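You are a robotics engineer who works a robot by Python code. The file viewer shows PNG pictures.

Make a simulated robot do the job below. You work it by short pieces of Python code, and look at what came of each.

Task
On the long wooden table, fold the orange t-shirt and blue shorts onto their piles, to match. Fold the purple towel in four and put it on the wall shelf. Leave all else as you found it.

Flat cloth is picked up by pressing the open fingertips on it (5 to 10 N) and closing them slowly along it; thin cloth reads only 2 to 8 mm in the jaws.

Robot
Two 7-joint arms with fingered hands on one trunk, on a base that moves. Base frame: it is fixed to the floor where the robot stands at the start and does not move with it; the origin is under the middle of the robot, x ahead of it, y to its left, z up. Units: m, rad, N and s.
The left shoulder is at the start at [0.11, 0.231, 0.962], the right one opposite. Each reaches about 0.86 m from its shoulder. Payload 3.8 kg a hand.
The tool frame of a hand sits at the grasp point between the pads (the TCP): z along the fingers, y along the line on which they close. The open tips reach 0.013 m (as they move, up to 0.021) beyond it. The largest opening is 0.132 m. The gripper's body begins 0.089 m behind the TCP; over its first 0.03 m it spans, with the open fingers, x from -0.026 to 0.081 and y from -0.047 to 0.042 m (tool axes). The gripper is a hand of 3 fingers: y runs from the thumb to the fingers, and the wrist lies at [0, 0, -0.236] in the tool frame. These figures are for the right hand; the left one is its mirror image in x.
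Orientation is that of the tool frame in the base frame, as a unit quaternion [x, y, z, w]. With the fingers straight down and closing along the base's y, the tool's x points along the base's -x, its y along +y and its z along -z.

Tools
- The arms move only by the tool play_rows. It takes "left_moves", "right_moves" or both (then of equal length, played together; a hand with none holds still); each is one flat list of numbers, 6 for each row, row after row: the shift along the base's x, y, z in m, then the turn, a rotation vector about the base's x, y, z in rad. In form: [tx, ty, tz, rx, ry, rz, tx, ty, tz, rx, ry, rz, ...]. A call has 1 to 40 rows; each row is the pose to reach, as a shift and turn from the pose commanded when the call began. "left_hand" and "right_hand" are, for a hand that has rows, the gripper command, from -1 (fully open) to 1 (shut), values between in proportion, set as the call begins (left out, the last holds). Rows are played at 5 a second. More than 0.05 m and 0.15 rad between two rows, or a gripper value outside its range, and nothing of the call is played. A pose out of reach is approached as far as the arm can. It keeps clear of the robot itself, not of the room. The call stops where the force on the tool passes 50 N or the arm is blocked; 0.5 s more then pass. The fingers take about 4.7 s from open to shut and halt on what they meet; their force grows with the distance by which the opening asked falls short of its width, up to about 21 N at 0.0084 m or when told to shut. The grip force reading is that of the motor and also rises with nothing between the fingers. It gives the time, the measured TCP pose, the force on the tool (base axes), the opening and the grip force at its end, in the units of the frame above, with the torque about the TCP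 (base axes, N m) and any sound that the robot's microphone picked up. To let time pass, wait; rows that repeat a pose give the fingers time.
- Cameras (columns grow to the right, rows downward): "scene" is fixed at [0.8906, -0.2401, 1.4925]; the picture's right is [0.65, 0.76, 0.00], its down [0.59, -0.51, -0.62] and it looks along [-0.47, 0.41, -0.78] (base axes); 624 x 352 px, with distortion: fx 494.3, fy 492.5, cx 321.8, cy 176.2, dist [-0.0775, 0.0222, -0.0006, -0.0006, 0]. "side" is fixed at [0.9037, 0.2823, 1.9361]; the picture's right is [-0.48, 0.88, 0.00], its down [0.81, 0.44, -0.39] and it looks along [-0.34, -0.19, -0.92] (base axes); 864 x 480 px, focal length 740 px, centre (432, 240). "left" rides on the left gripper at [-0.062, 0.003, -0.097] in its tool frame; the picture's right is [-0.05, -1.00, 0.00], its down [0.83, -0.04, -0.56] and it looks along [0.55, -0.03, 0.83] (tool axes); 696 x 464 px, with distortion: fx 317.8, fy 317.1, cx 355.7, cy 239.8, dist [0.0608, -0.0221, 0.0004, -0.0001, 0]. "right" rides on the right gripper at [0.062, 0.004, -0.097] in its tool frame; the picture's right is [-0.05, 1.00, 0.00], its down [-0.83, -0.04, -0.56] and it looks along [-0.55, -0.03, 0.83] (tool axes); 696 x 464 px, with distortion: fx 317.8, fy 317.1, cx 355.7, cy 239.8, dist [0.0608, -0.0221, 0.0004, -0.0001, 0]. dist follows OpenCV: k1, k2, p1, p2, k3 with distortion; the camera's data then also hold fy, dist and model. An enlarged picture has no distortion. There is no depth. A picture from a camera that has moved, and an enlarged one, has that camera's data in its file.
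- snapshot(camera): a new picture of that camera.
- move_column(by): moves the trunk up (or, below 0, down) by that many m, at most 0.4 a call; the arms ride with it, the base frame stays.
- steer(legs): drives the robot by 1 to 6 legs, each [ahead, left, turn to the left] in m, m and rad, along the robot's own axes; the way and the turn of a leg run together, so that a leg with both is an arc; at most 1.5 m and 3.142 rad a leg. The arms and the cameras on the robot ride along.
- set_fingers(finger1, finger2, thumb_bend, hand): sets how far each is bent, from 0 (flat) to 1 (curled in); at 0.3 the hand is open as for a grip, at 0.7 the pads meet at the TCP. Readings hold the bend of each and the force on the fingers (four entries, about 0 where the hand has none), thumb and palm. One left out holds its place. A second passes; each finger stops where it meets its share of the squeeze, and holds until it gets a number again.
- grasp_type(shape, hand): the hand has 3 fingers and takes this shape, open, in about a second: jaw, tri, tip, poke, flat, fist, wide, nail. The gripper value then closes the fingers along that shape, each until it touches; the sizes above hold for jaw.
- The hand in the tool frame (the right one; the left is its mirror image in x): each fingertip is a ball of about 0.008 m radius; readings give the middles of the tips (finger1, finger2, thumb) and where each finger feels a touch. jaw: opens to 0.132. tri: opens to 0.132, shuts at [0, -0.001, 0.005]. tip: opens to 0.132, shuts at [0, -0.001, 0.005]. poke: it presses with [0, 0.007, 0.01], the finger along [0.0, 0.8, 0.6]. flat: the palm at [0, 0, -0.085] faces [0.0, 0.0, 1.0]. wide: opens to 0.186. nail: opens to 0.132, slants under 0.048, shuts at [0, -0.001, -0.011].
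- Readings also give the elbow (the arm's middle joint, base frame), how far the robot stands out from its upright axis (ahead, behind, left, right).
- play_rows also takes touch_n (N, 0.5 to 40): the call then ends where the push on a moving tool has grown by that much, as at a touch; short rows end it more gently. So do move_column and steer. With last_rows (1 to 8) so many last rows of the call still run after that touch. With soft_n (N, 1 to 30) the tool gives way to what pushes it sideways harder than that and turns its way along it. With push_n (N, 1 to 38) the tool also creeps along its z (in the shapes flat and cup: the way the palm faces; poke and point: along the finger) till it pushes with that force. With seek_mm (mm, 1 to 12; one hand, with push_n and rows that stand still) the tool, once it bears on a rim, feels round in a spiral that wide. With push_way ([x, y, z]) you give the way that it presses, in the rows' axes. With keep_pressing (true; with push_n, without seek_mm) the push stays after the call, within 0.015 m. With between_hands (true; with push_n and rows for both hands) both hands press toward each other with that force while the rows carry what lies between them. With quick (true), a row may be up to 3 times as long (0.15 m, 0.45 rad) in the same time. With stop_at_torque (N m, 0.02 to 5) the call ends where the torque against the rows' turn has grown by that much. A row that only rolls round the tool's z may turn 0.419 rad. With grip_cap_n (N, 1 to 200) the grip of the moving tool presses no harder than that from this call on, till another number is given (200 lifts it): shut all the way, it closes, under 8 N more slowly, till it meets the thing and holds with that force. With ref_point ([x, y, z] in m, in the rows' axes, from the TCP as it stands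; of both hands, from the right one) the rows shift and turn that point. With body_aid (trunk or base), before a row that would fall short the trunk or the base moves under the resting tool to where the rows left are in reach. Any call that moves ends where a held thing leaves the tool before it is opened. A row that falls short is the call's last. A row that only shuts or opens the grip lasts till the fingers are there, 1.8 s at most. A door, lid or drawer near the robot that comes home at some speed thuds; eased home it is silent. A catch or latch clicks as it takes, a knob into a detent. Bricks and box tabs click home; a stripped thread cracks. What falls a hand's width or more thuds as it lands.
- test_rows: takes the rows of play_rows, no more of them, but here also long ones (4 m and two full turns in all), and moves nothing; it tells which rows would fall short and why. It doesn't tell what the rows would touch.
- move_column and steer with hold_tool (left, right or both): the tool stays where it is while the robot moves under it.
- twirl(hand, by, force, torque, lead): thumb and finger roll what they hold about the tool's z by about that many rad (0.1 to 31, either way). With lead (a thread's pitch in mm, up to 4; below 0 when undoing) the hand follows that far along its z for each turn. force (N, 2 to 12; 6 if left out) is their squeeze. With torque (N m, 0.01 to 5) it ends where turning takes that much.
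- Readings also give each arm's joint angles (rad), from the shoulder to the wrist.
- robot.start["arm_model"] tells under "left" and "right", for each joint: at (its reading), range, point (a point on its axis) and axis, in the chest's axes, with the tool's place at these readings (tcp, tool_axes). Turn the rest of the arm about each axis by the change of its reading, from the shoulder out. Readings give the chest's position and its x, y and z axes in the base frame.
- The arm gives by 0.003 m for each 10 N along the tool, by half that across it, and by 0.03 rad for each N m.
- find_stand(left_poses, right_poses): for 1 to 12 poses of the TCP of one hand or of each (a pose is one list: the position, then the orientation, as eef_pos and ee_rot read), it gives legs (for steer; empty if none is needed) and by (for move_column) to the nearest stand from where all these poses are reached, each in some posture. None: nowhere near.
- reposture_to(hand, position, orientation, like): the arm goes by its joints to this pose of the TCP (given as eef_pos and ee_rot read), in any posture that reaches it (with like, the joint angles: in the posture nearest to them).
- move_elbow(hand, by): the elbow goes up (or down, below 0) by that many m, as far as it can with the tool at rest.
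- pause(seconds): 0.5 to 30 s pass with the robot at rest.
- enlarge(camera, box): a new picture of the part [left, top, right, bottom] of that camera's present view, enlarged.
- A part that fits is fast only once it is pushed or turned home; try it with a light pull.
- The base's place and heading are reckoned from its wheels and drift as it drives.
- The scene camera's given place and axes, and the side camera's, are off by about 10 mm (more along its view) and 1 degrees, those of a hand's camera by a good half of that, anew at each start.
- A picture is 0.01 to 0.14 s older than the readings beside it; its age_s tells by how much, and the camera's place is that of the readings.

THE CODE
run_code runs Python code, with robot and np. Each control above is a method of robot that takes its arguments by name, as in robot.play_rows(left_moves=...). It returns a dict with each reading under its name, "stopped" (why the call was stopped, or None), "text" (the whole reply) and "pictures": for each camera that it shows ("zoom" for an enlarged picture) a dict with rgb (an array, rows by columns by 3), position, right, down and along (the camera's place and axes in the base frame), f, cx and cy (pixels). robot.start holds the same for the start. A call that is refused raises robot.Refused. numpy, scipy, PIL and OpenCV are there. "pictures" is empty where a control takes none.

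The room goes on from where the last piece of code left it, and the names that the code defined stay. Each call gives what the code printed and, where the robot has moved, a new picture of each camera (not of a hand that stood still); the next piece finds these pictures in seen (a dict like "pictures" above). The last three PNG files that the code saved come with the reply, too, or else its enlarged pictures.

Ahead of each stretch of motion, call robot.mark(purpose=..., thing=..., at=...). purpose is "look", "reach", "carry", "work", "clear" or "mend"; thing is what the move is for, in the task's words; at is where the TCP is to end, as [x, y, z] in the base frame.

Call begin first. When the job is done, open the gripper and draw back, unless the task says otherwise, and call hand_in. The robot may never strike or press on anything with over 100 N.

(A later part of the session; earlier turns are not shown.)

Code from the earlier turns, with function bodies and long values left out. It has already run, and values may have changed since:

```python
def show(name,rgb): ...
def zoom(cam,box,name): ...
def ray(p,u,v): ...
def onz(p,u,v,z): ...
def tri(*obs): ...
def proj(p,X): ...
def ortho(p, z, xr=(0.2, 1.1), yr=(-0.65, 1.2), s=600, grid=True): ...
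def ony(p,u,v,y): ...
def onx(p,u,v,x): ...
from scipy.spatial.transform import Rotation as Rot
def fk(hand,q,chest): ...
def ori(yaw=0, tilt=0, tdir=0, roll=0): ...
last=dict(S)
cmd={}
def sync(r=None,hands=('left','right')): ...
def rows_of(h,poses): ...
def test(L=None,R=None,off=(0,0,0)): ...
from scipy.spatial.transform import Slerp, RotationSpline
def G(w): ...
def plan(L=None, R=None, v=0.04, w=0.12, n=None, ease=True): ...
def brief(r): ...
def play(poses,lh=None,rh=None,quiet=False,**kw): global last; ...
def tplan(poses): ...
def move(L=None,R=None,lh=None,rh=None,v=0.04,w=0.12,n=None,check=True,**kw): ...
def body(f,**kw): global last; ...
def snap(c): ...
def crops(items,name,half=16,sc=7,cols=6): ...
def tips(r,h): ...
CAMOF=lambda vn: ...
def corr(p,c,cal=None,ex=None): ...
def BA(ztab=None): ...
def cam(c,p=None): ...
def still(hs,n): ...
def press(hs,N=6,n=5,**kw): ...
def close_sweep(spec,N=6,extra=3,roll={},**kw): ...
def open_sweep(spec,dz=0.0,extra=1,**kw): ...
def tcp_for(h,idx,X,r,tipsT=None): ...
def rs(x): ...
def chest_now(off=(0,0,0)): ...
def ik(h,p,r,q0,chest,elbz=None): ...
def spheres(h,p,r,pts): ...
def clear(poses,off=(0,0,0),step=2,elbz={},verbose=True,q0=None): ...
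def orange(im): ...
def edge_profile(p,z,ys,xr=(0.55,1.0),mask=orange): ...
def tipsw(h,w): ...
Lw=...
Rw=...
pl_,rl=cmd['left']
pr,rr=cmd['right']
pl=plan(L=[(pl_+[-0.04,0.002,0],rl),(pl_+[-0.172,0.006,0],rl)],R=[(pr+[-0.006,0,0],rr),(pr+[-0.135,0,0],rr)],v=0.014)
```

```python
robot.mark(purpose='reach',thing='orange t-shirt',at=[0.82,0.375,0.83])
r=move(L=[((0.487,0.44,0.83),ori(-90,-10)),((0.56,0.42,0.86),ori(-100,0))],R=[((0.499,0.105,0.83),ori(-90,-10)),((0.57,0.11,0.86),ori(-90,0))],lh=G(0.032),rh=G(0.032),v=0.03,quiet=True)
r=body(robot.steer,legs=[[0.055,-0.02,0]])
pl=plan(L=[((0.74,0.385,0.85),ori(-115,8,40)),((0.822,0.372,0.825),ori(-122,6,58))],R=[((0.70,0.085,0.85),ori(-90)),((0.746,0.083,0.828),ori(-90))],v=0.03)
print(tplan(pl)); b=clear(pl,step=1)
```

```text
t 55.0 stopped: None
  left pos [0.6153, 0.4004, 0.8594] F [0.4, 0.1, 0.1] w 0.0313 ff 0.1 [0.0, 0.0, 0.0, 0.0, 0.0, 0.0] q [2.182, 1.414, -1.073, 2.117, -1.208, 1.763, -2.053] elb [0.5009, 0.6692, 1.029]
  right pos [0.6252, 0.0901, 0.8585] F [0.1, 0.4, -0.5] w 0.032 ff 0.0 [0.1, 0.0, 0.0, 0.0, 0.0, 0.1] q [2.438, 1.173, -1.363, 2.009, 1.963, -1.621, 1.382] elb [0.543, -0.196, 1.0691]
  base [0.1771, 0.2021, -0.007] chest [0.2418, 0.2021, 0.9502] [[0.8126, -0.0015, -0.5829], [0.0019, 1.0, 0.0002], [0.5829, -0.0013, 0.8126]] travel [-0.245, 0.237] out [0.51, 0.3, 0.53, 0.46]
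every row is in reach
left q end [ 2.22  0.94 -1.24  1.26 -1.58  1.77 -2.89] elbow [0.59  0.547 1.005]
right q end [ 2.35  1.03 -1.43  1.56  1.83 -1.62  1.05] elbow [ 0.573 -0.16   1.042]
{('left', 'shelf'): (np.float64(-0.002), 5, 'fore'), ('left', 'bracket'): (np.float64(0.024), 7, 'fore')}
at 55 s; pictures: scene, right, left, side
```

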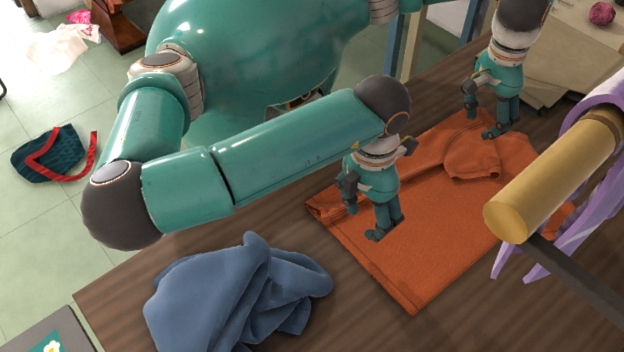

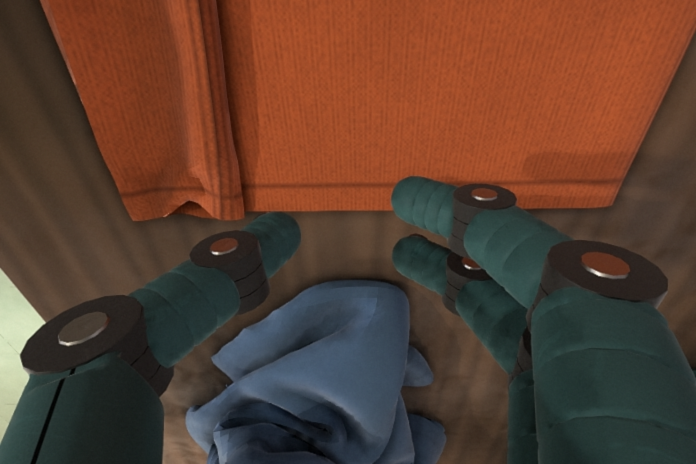

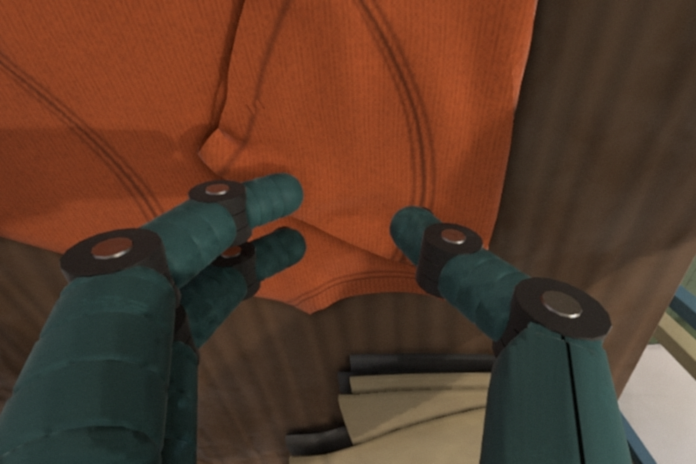

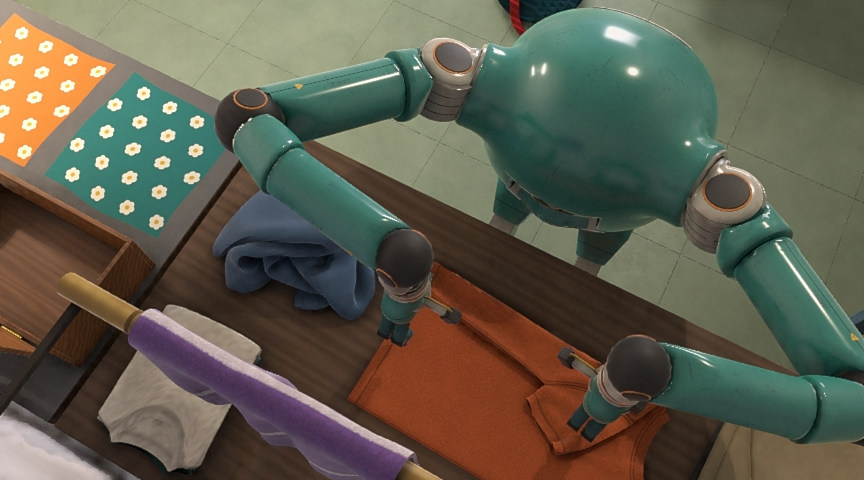

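```python
def go(pl,margin=0.012,**kw):
    t=tplan(pl)
    if 'every row is in reach' not in t: raise RuntimeError(t)
    b=clear(pl,step=1,verbose=False)
    m=min(v[0] for k,v in b.items() if k[-1]!='ikerr')
    if m<margin: raise RuntimeError('too near')
    return play(pl,**kw)
pl=plan(L=[((0.73,0.378,0.832),ori(-112,12,40)),((0.822,0.372,0.818),ori(-122,7,58))],R=[((0.70,0.085,0.845),ori(-90)),((0.746,0.083,0.822),ori(-90))],v=0.03)
r=go(pl)
show('o1.png',ortho(cam('left',snap('left')),0.788,xr=(0.7,0.95),yr=(0.25,0.55),s=2400))
show('o2.png',ortho(cam('right',snap('right')),0.788,xr=(0.65,0.85),yr=(0.0,0.2),s=2400))
print(tips(last,'left'),tips(last,'right'))
```

```text
{('left', 'shelf'): (np.float64(0.02), 6, 'fore'), ('left', 'bracket'): (np.float64(0.032), 8, 'fore')}
t 57.4 stopped: None
  left pos [0.822, 0.3722, 0.8178] F [0.0, 0.0, 0.2] w 0.0313 ff 0.0 [0.1, 0.0, 0.1, 0.0, 0.1, 0.0] q [2.199, 0.941, -1.236, 1.276, -1.599, 1.766, -2.878] elb [0.5901, 0.5471, 1.0019]
  right pos [0.7454, 0.0824, 0.8219] F [-0.2, 0.1, -0.1] w 0.032 ff 0.0 [0.0, 0.0, 0.0, 0.0, 0.0, 0.1] q [2.323, 1.03, -1.405, 1.571, 1.81, -1.62, 1.058] elb [0.574, -0.162, 1.0362]
[[0.83647146 0.3500588  0.81142943]
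 [0.84884681 0.37100473 0.81438387]
 [0.80023179 0.38604496 0.81357719]] [[0.7695149  0.0948     0.8166682 ]
 [0.76991489 0.0707     0.81666933]
 [0.71961085 0.0827     0.81802703]]
at 57 s; pictures: scene, right, left, side, o1.png, o2.png
```

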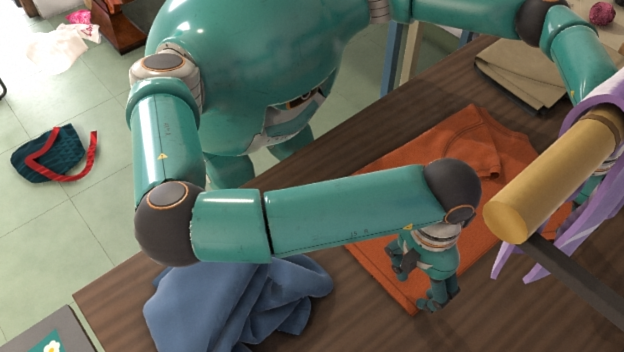

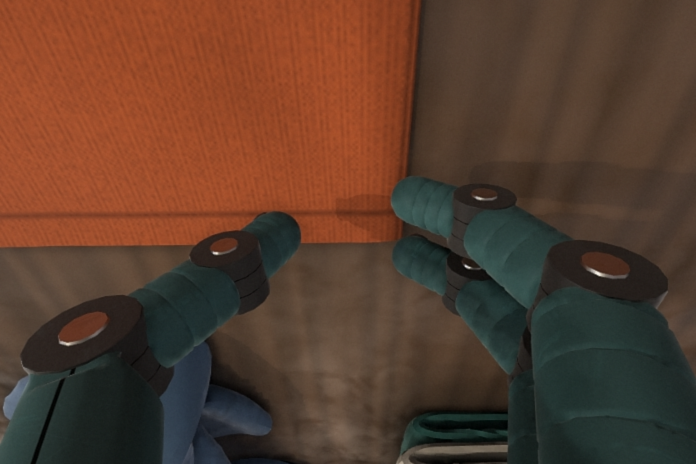

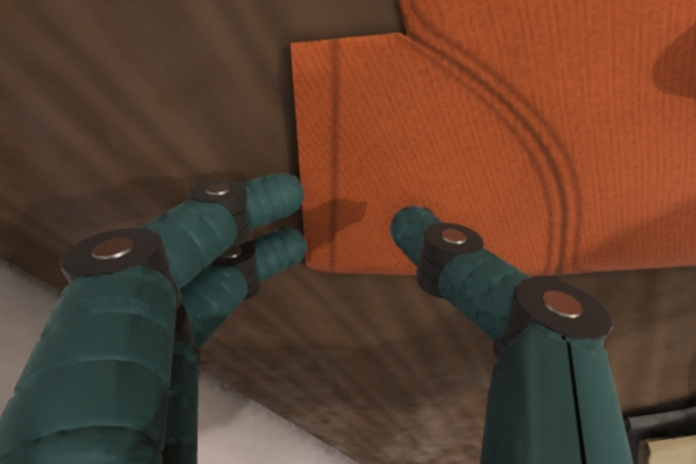

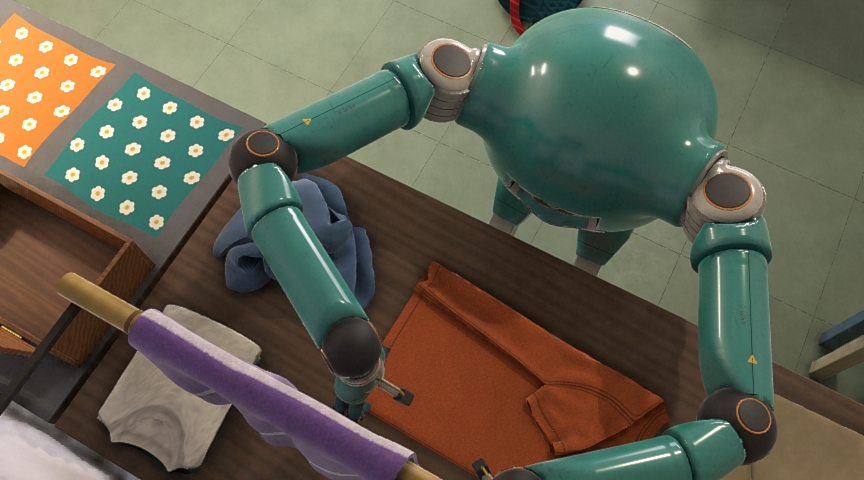

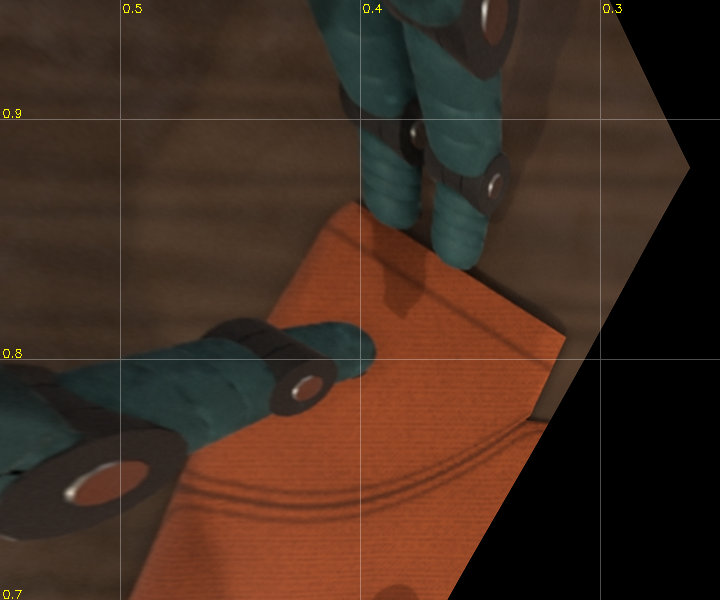

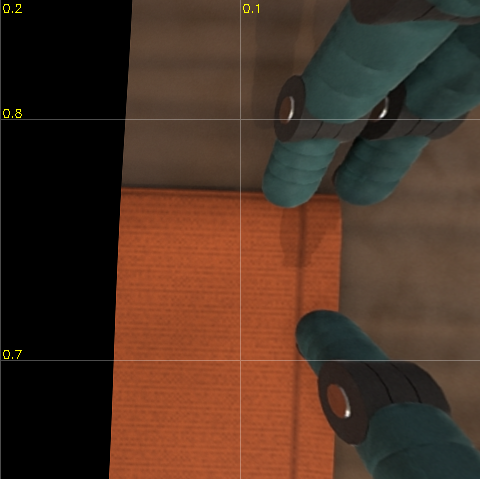

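```python
robot.mark(purpose='reach',thing='orange t-shirt',at=[0.821,0.378,0.797])
r=go(plan(L=[((0.821,0.378,0.801),ori(-123,3,57,roll=-1))],R=[((0.7445,0.082,0.802),ori(-90,roll=-1))],v=0.012),quiet=True)
r=press(('left','right'),6,5)
robot.mark(purpose='work',thing='orange t-shirt',at=[0.808,0.387,0.797])
r=close_sweep({'left':(0.032,-1),'right':(0.032,-1)},N=6,grip_cap_n=14)
zr=zoom('right',[250,130,460,310],'z1.png'); zl=zoom('left',[240,130,460,320],'z2.png')
```

```text
{('left', 'shelf'): (np.float64(0.026), 0, 'fore'), ('left', 'bracket'): (np.float64(0.031), 0, 'fore')}
t 59.8 stopped: None
  left pos [0.821, 0.3781, 0.7952] F [1.1, 0.7, 6.5] w 0.032 ff 0.1 [0.1, 0.0, 0.0, 0.0, 0.0, 0.1] q [2.135, 0.981, -1.21, 1.299, -1.573, 1.702, -2.916] elb [0.5851, 0.5631, 0.9868]
  right pos [0.7438, 0.082, 0.7986] F [-0.2, -0.8, 6.2] w 0.0335 ff 0.0 [0.0, 0.0, 0.0, 0.0, 0.0, 0.0] q [2.297, 1.037, -1.436, 1.609, 1.784, -1.562, 1.073] elb [0.5739, -0.166, 1.0281]
t 62.1 stopped: None
  left pos [0.8075, 0.3861, 0.7957] F [0.0, -0.7, 5.1] w 0.0 ff 14.3 [0.0, 0.0, 0.0, 0.1, 0.0, 0.0] q [2.119, 1.03, -1.199, 1.381, -1.56, 1.703, -2.887] elb [0.578, 0.579, 0.987]
  right pos [0.7279, 0.0828, 0.7995] F [-0.1, 0.3, 5.5] w 0.0 ff 13.6 [0.1, 0.0, 0.1, 0.0, 0.1, 0.0] q [2.297, 1.063, -1.428, 1.684, 1.784, -1.559, 1.122] elb [0.5697, -0.1731, 1.03]
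at 62 s; pictures: scene, right, left, side, z1.png, z2.png
```

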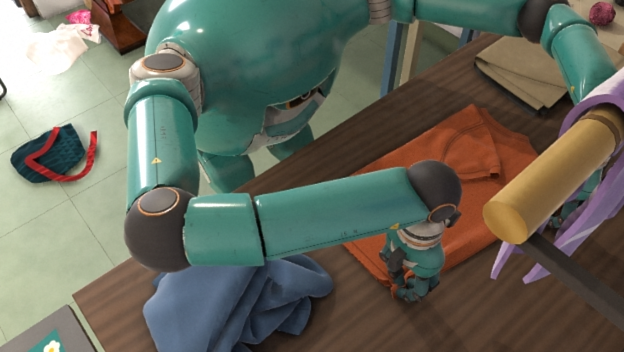

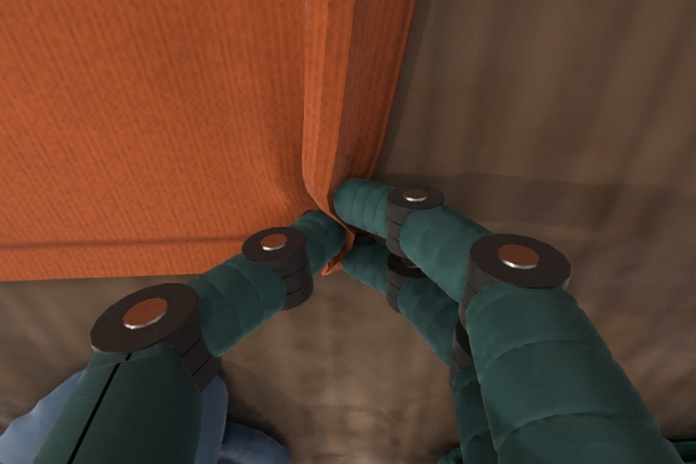

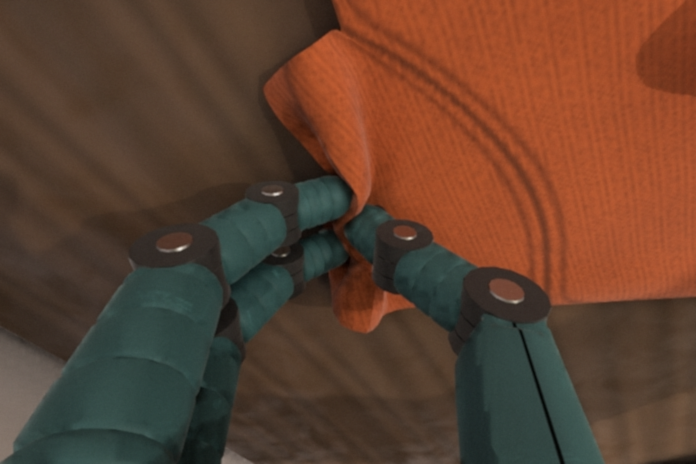

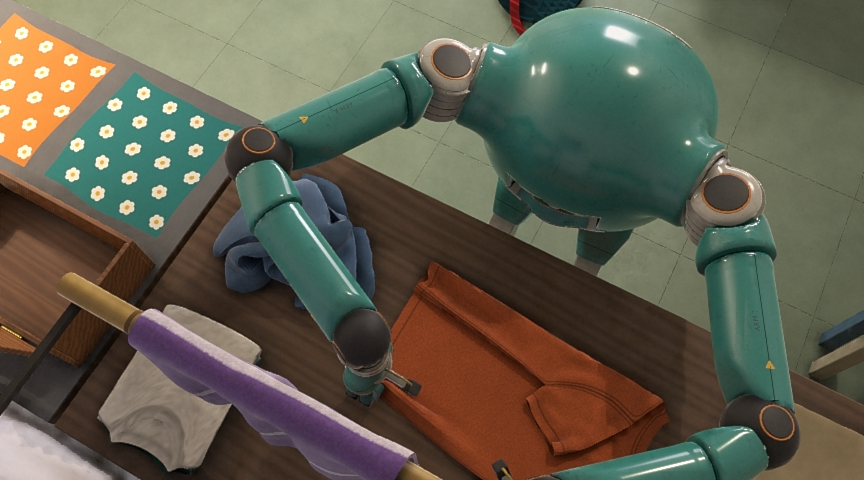

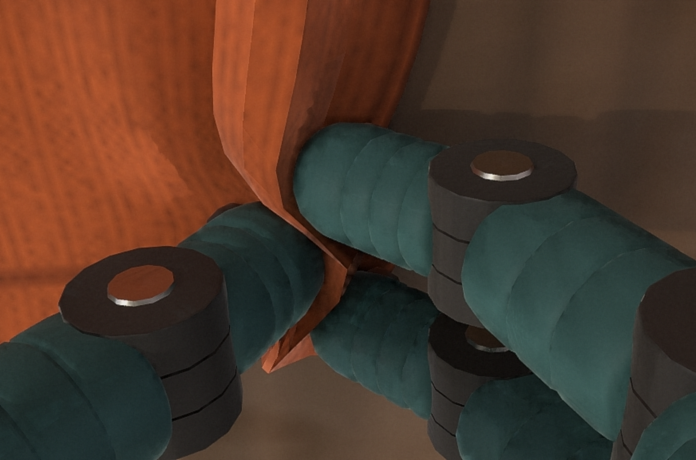

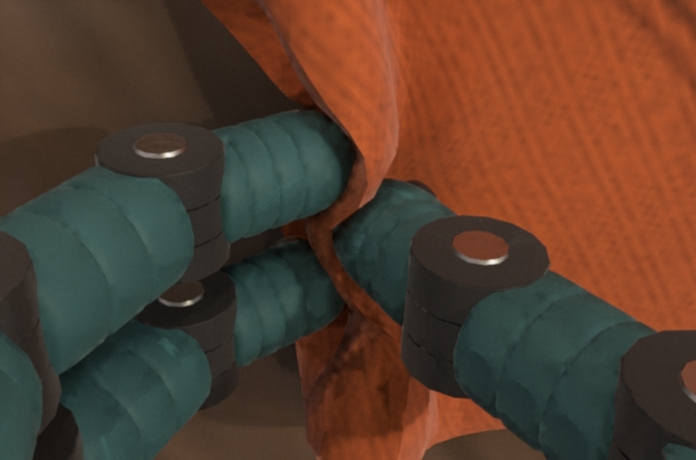

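```python
robot.mark(purpose='work',thing='orange t-shirt',at=[0.628,0.392,0.825])
Lw=[((0.797,0.387,0.824),ori(-118,13,20)),((0.768,0.388,0.858),ori(-108,23,8)),((0.708,0.39,0.885),ori(-90,26,0)),((0.652,0.392,0.862),ori(-72,26,10)),((0.626,0.393,0.824),ori(-60,24,28))]
Rw=[((0.726,0.083,0.812),ori(-90,2)),((0.716,0.083,0.826),ori(-90,6)),((0.690,0.084,0.835),ori(-90,13)),((0.666,0.084,0.828),ori(-90,20)),((0.652,0.085,0.814),ori(-90,25))]
r=go(plan(L=Lw,R=Rw,v=0.016,w=0.08))
show('o1.png',ortho(cam('scene',snap('scene')),0.795,xr=(0.45,0.85),yr=(0.0,0.6),s=1400))
show('o2.png',ortho(cam('side',snap('side')),0.795,xr=(0.45,0.85),yr=(0.0,0.6),s=1400))
```

```text
{('left', 'shelf'): (np.float64(0.014), 4, 'fore'), ('left', 'bracket'): (np.float64(0.036), 1, 'fore')}
t 67.1 stopped: None
  left pos [0.6261, 0.3945, 0.8209] F [0.1, -0.3, 0.0] w 0.0 ff 13.7 [0.0, 0.1, 0.1, 0.1, 0.0, 0.1] q [2.145, 1.304, -1.122, 2.403, -1.632, 1.822, -1.059] elb [0.5269, 0.6472, 1.0139]
  right pos [0.652, 0.0845, 0.811] F [0.4, 0.5, 0.1] w 0.0 ff 14.3 [0.0, 0.0, 0.1, 0.0, 0.0, 0.0] q [2.374, 1.225, -1.433, 2.346, 1.422, -1.48, 1.669] elb [0.5379, -0.2129, 1.053]
at 67 s; pictures: scene, right, left, side, o1.png, o2.png
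```

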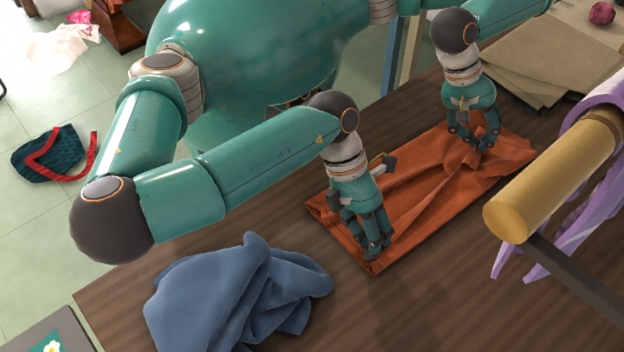

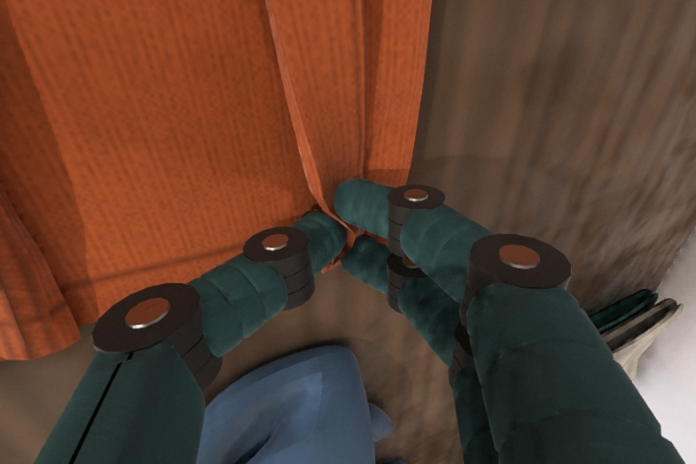

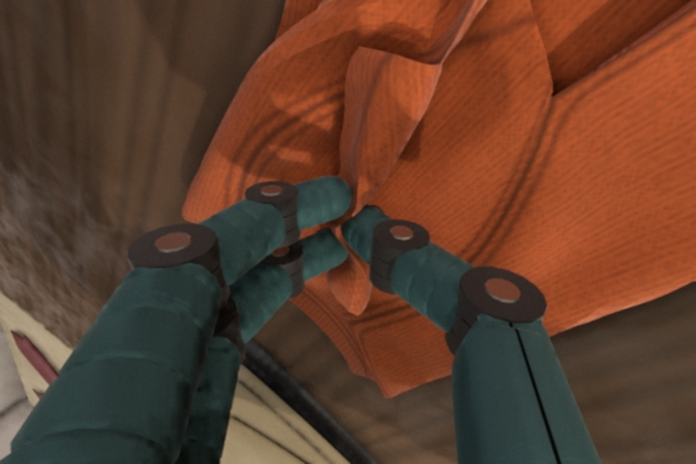

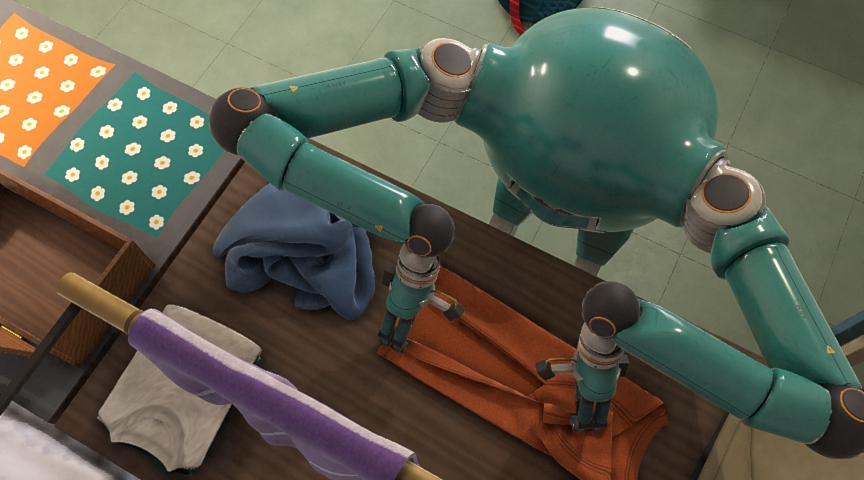

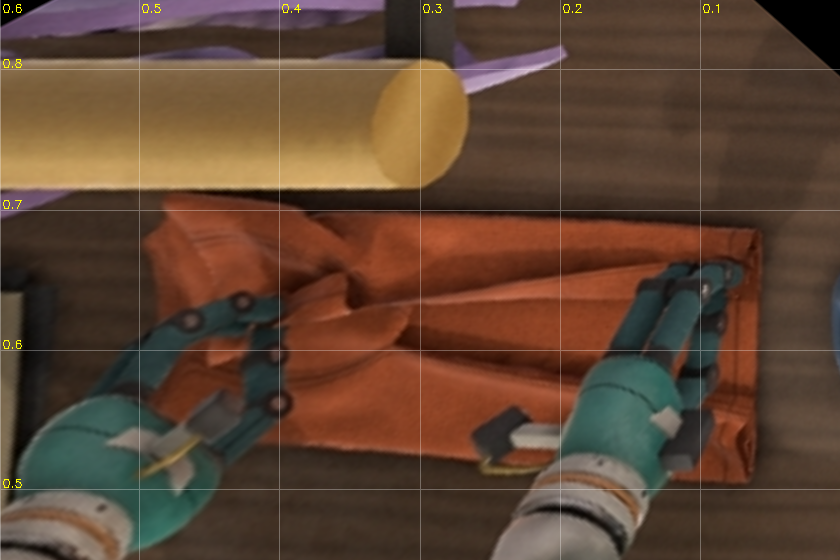

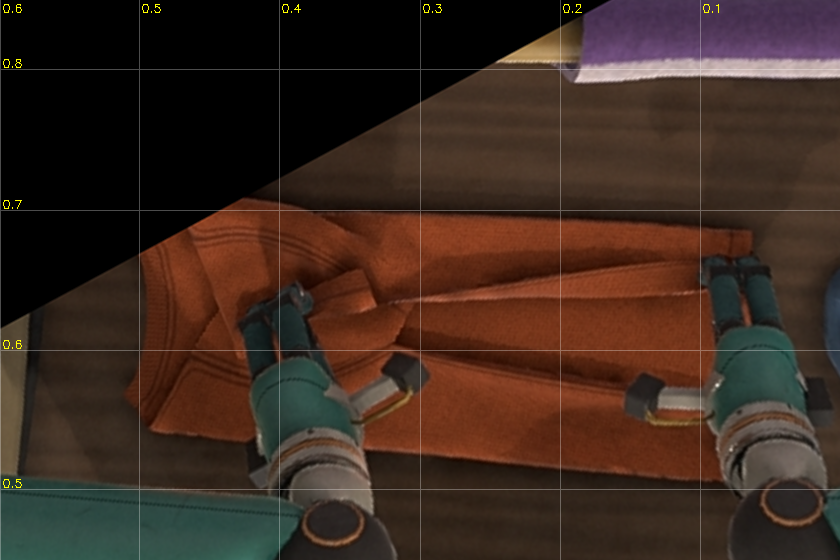

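```python
def open_about(spec,n=None):
    # spec: hand -> dict(idx,X0,X1,r1,w): tips idx go from X0 to X1 while the hand opens to w and turns to r1
    n=n or int(np.ceil(max(s['w'] for s in spec.values())/0.0056))+1; poses={}
    for h,s in spec.items():
        p,r0=cmd[h]; w0=max(last[h+'_gripper_width'],0); t0=np.array(tipsw(h,w0))[s['idx']]; t0=t0.mean(0) if t0.ndim>1 else t0
        X0=p+r0.apply(t0); sl=Slerp([0,1],Rot.concatenate([r0,s['r1']])); L=[]
        for i in range(n):
            u=(i+1)/n; w=min(s['w'],w0+0.0056*(i+1)); L.append(tcp_for(h,s['idx'],X0+np.array(s.get('d',(0,0,0)))*u,sl(u),tipsw(h,w)))
        poses[h]=L
    return poses
robot.mark(purpose='clear',thing='orange t-shirt',at=[0.60,0.38,0.825])
pl=open_about({'left':dict(idx=[0,1],r1=ori(-60,-10,30),w=0.052,d=(-0.003,-0.002,-0.003)),'right':dict(idx=[0,1],r1=ori(-90,-10),w=0.052,d=(-0.003,0,0.001))})
r=go(pl,lh=G(0.052),rh=G(0.052))
print(tips(last,'left'),tips(last,'right'))
z=zoom('scene',[290,90,550,290],'z1.png')
```

```text
{}
t 69.6 stopped: None
  left pos [0.6031, 0.3805, 0.8275] F [0.4, 0.1, -0.3] w 0.0522 ff 0.0 [0.0, 0.0, 0.0, 0.0, 0.1, 0.1] q [2.049, 1.374, -1.038, 2.072, -1.138, 1.7, -1.374] elb [0.511, 0.6669, 1.0031]
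  right pos [0.6261, 0.0844, 0.821] F [0.1, 0.0, -0.6] w 0.0515 ff 0.1 [0.0, 0.0, 0.0, 0.0, 0.1, 0.0] q [2.32, 1.14, -1.372, 1.908, 2.014, -1.639, 1.29] elb [0.5561, -0.193, 1.0391]
[[0.6371161  0.38561431 0.8168624 ]
 [0.62584409 0.40716696 0.81650867]
 [0.57279585 0.36325595 0.82980029]] [[0.65880659 0.09675842 0.81029073]
 [0.65744191 0.07255645 0.81040165]
 [0.59018299 0.08435091 0.8229535 ]]
at 70 s; pictures: scene, right, left, side, z1.png
```

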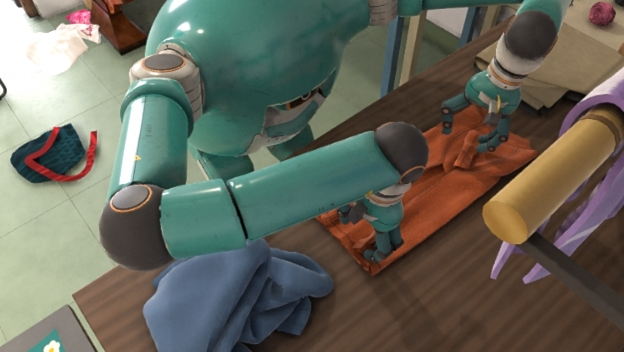

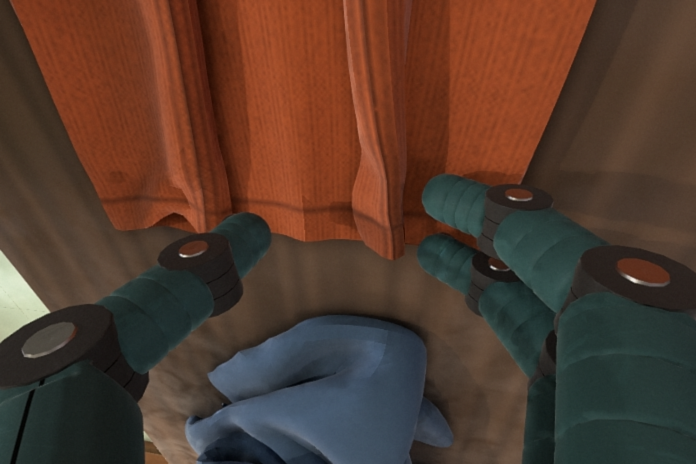

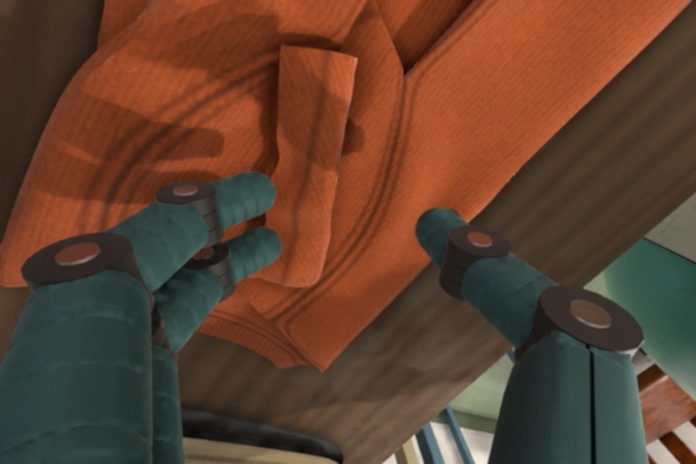

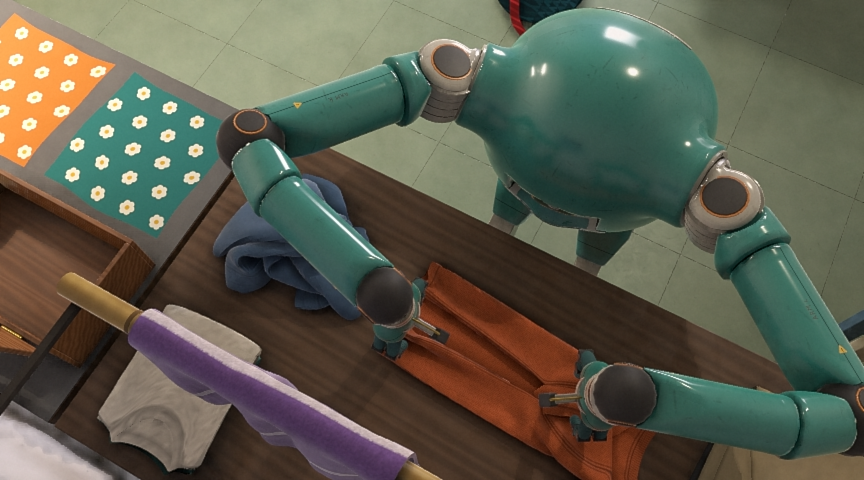

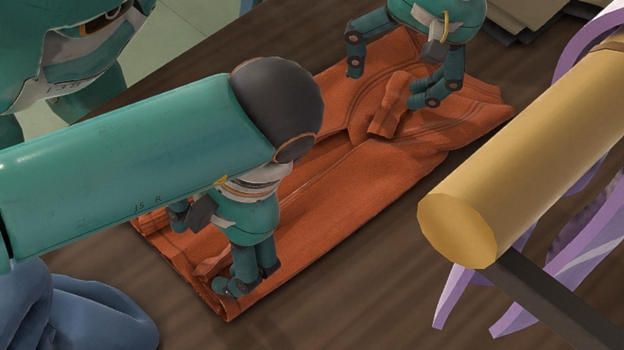

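```python
robot.mark(purpose='work',thing='orange t-shirt',at=[0.545,0.345,0.825])
pl_,rl=cmd['left']; pr,rr=cmd['right']; d=np.array([-0.866,-0.5,0])
r=go(plan(L=[(pl_+d*0.008+[0,0,-0.004],rl),(pl_+d*0.066+[0,0,-0.003],rl)],R=[(pr+[-0.008,0.004,-0.003],rr),(pr+[-0.058,0.006,-0.003],rr)],v=0.009))
z=zoom('scene',[290,90,550,290],'z1.png')
```

```text
{}
t 72.0 stopped: None
  left pos [0.5461, 0.3467, 0.8247] F [0.4, 0.0, -0.3] w 0.0522 ff 0.1 [0.1, 0.1, 0.0, 0.1, 0.0, 0.0] q [2.073, 1.33, -1.018, 2.258, -1.098, 1.642, -1.143] elb [0.5209, 0.656, 1.0052]
  right pos [0.5681, 0.0905, 0.8182] F [0.1, 0.0, -0.6] w 0.0515 ff 0.0 [0.1, 0.1, 0.1, 0.0, 0.0, 0.0] q [2.347, 1.18, -1.368, 2.122, 2.049, -1.571, 1.456] elb [0.548, -0.2018, 1.0479]
at 72 s; pictures: scene, right, left, side, z1.png
```

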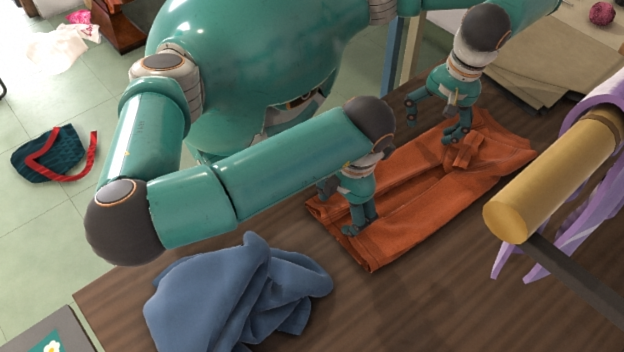

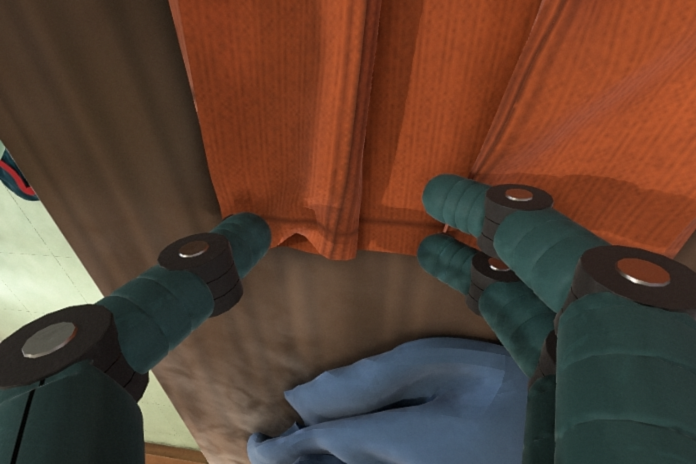

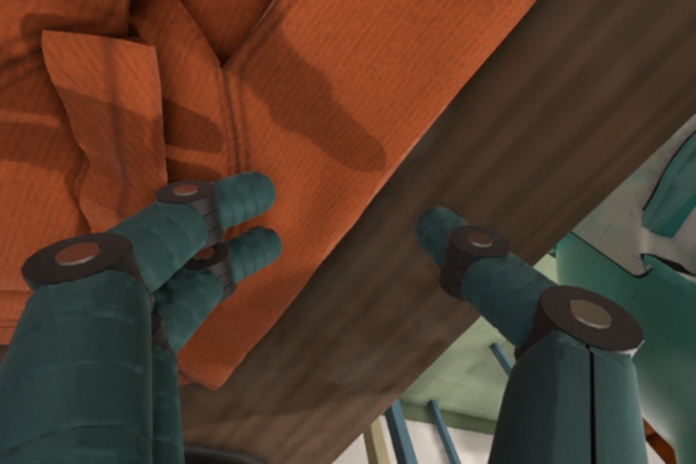

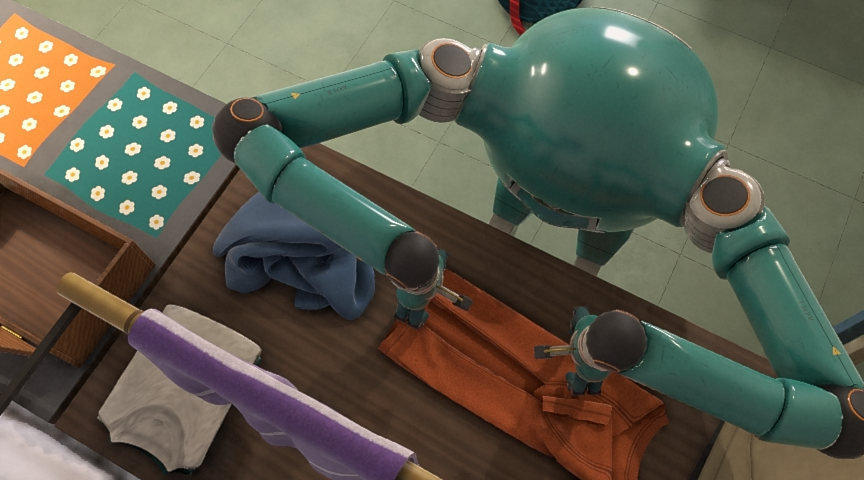

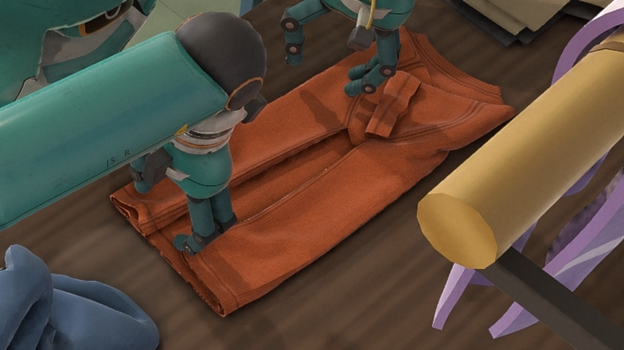

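```python
robot.mark(purpose='reach',thing='orange t-shirt',at=[0.66,0.088,0.835])
pl_,rl=cmd['left']; pr,rr=cmd['right']
pl=plan(L=[((0.555,0.335,0.852),ori(-52,-4,30)),((0.65,0.20,0.86),ori(-20)),((0.660,0.087,0.835),ori(-3))],
        R=[((0.562,0.09,0.845),ori(-82,-4)),((0.535,0.09,0.85),ori(-35)),((0.533,0.094,0.835),ori(-3))],v=0.03)
r=go(pl,lh=G(0.044),rh=G(0.044))
show('o1.png',ortho(cam('left',snap('left')),0.794,xr=(0.48,0.74),yr=(0.0,0.22),s=2400))
show('o2.png',ortho(cam('right',snap('right')),0.794,xr=(0.48,0.74),yr=(0.0,0.22),s=2400))
show('o3.png',ortho(cam('side',snap('side')),0.795,xr=(0.45,0.85),yr=(0.0,0.6),s=1400))
```

```text
{('arms',): (np.float64(0.033), 14, 'hand', 'hand')}
t 75.7 stopped: None
  left pos [0.6603, 0.0883, 0.8323] F [0.2, -0.1, 0.1] w 0.0432 ff 0.1 [0.0, 0.0, 0.1, 0.1, 0.0, 0.1] q [2.423, 0.452, -1.314, 1.365, -1.346, 1.655, -0.162] elb [0.5989, 0.38, 1.036]
  right pos [0.5335, 0.093, 0.8319] F [0.2, -0.1, -0.2] w 0.0436 ff 0.0 [0.0, 0.0, 0.0, 0.0, 0.1, 0.1] q [2.278, 1.169, -1.136, 2.34, 1.96, -1.639, 0.201] elb [0.5511, -0.2031, 1.0369]
at 76 s; pictures: scene, right, left, side, o1.png, o2.png, o3.png
```

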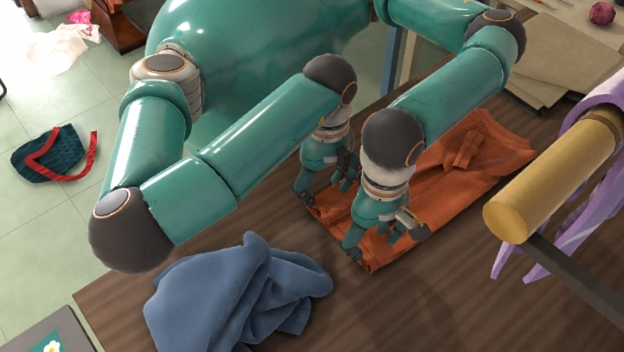

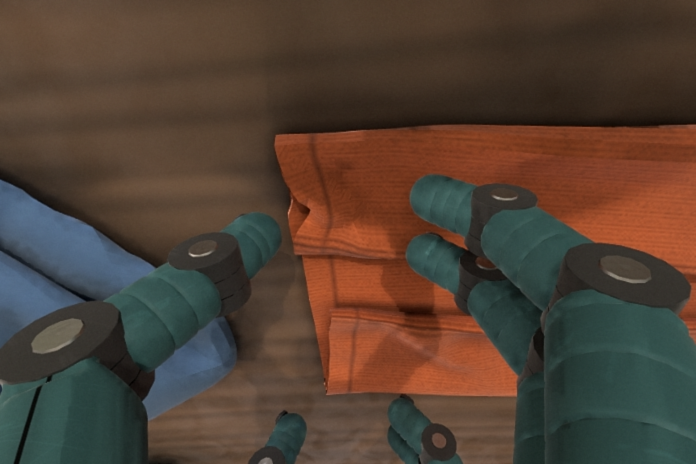

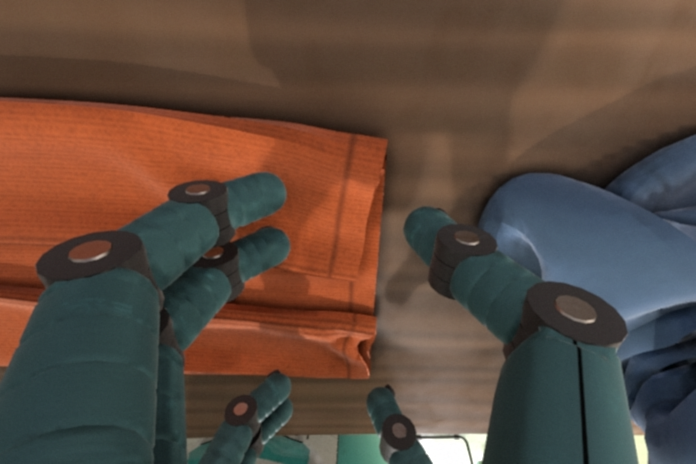

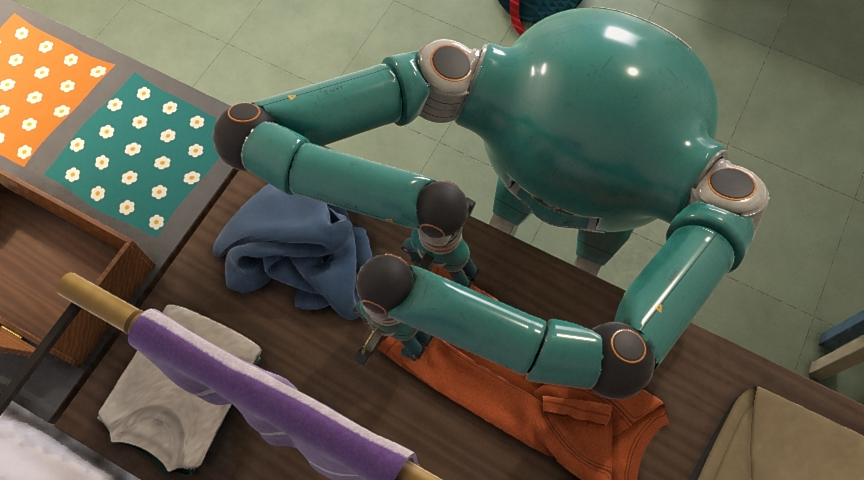

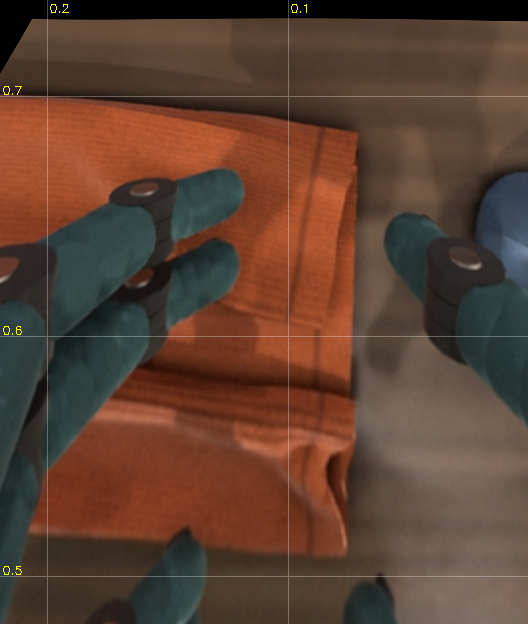

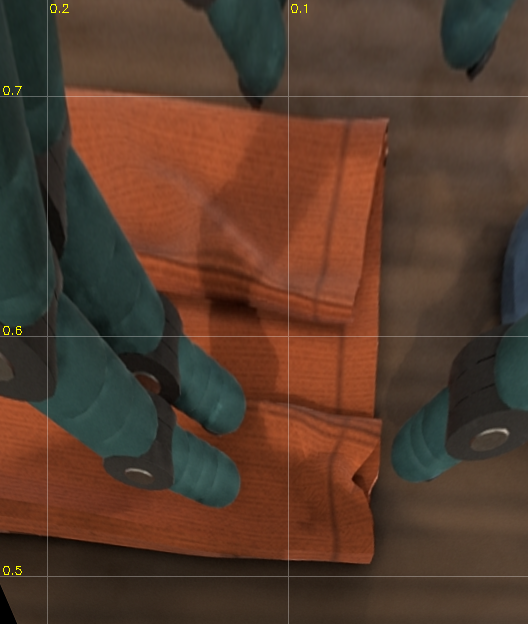

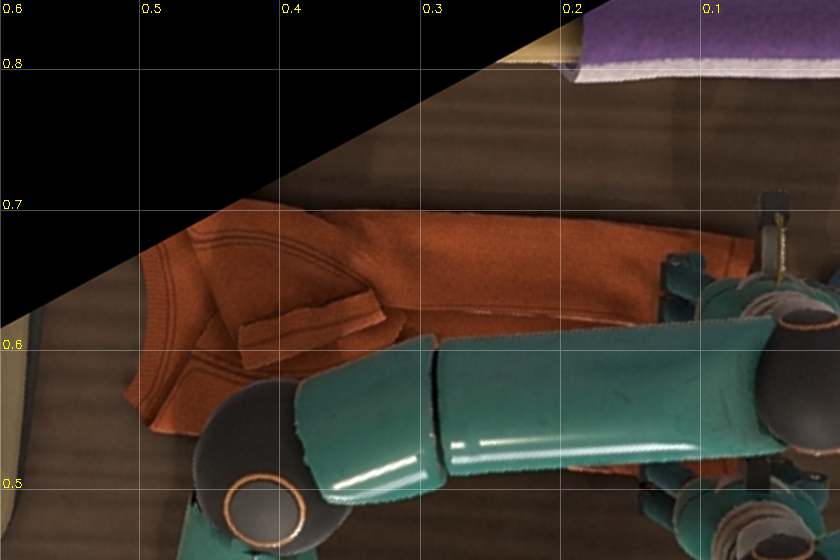

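```python
robot.mark(purpose='reach',thing='orange t-shirt',at=[0.66,0.097,0.799])
r=go(plan(L=[((0.660,0.096,0.803),ori(-2,roll=-4))],R=[((0.534,0.090,0.805),ori(-3,roll=-4))],v=0.012),quiet=True)
r=press(('left','right'),6,6)
robot.mark(purpose='work',thing='orange t-shirt',at=[0.66,0.118,0.799])
r=close_sweep({'left':(0.044,1),'right':(0.044,1)},N=7,roll={'left':-2,'right':-2})
zr=zoom('right',[230,110,480,330],'z1.png'); zl=zoom('left',[230,110,480,330],'z2.png'); z=zoom('scene',[290,160,440,290],'z3.png')
```

```text
{('arms',): (np.float64(0.032), 2, 'hand', 'hand')}
t 78.6 stopped: None
  left pos [0.6602, 0.0972, 0.7956] F [0.4, -0.1, 5.6] w 0.0443 ff 0.0 [0.1, 0.0, 0.0, 0.1, 1.9, 0.0] q [2.386, 0.426, -1.37, 1.374, -1.384, 1.653, -0.129] elb [0.6011, 0.374, 1.02]
  right pos [0.5346, 0.0894, 0.7987] F [0.8, -1.5, 8.7] w 0.0446 ff 0.1 [0.0, 0.0, 0.0, 0.1, 8.1, 0.0] q [2.169, 1.229, -1.141, 2.409, 1.854, -1.545, 0.173] elb [0.5421, -0.225, 1.0149]
  | left_touch: [-, -, [-0.0007, -0.0347, 0.0139]]
  | right_touch: [-, -, [0.0005, -0.0345, 0.0141]]
t 81.3 stopped: None
  left pos [0.6609, 0.1196, 0.7963] F [-0.7, 0.2, 6.6] w 0.004 ff 13.8 [0.0, 0.1, 0.0, 0.0, 0.1, 0.0] q [2.382, 0.475, -1.377, 1.433, -1.382, 1.676, -0.122] elb [0.604, 0.3899, 1.0231]
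  right pos [0.5357, 0.1125, 0.7996] F [0.3, 0.9, 6.2] w 0.0 ff 14.2 [0.1, 0.1, 0.0, 0.0, 0.0, 0.0] q [2.171, 1.175, -1.136, 2.389, 1.829, -1.513, 0.209] elb [0.552, -0.2109, 1.012]
at 82 s; pictures: scene, right, left, side, z1.png, z2.png, z3.png
```

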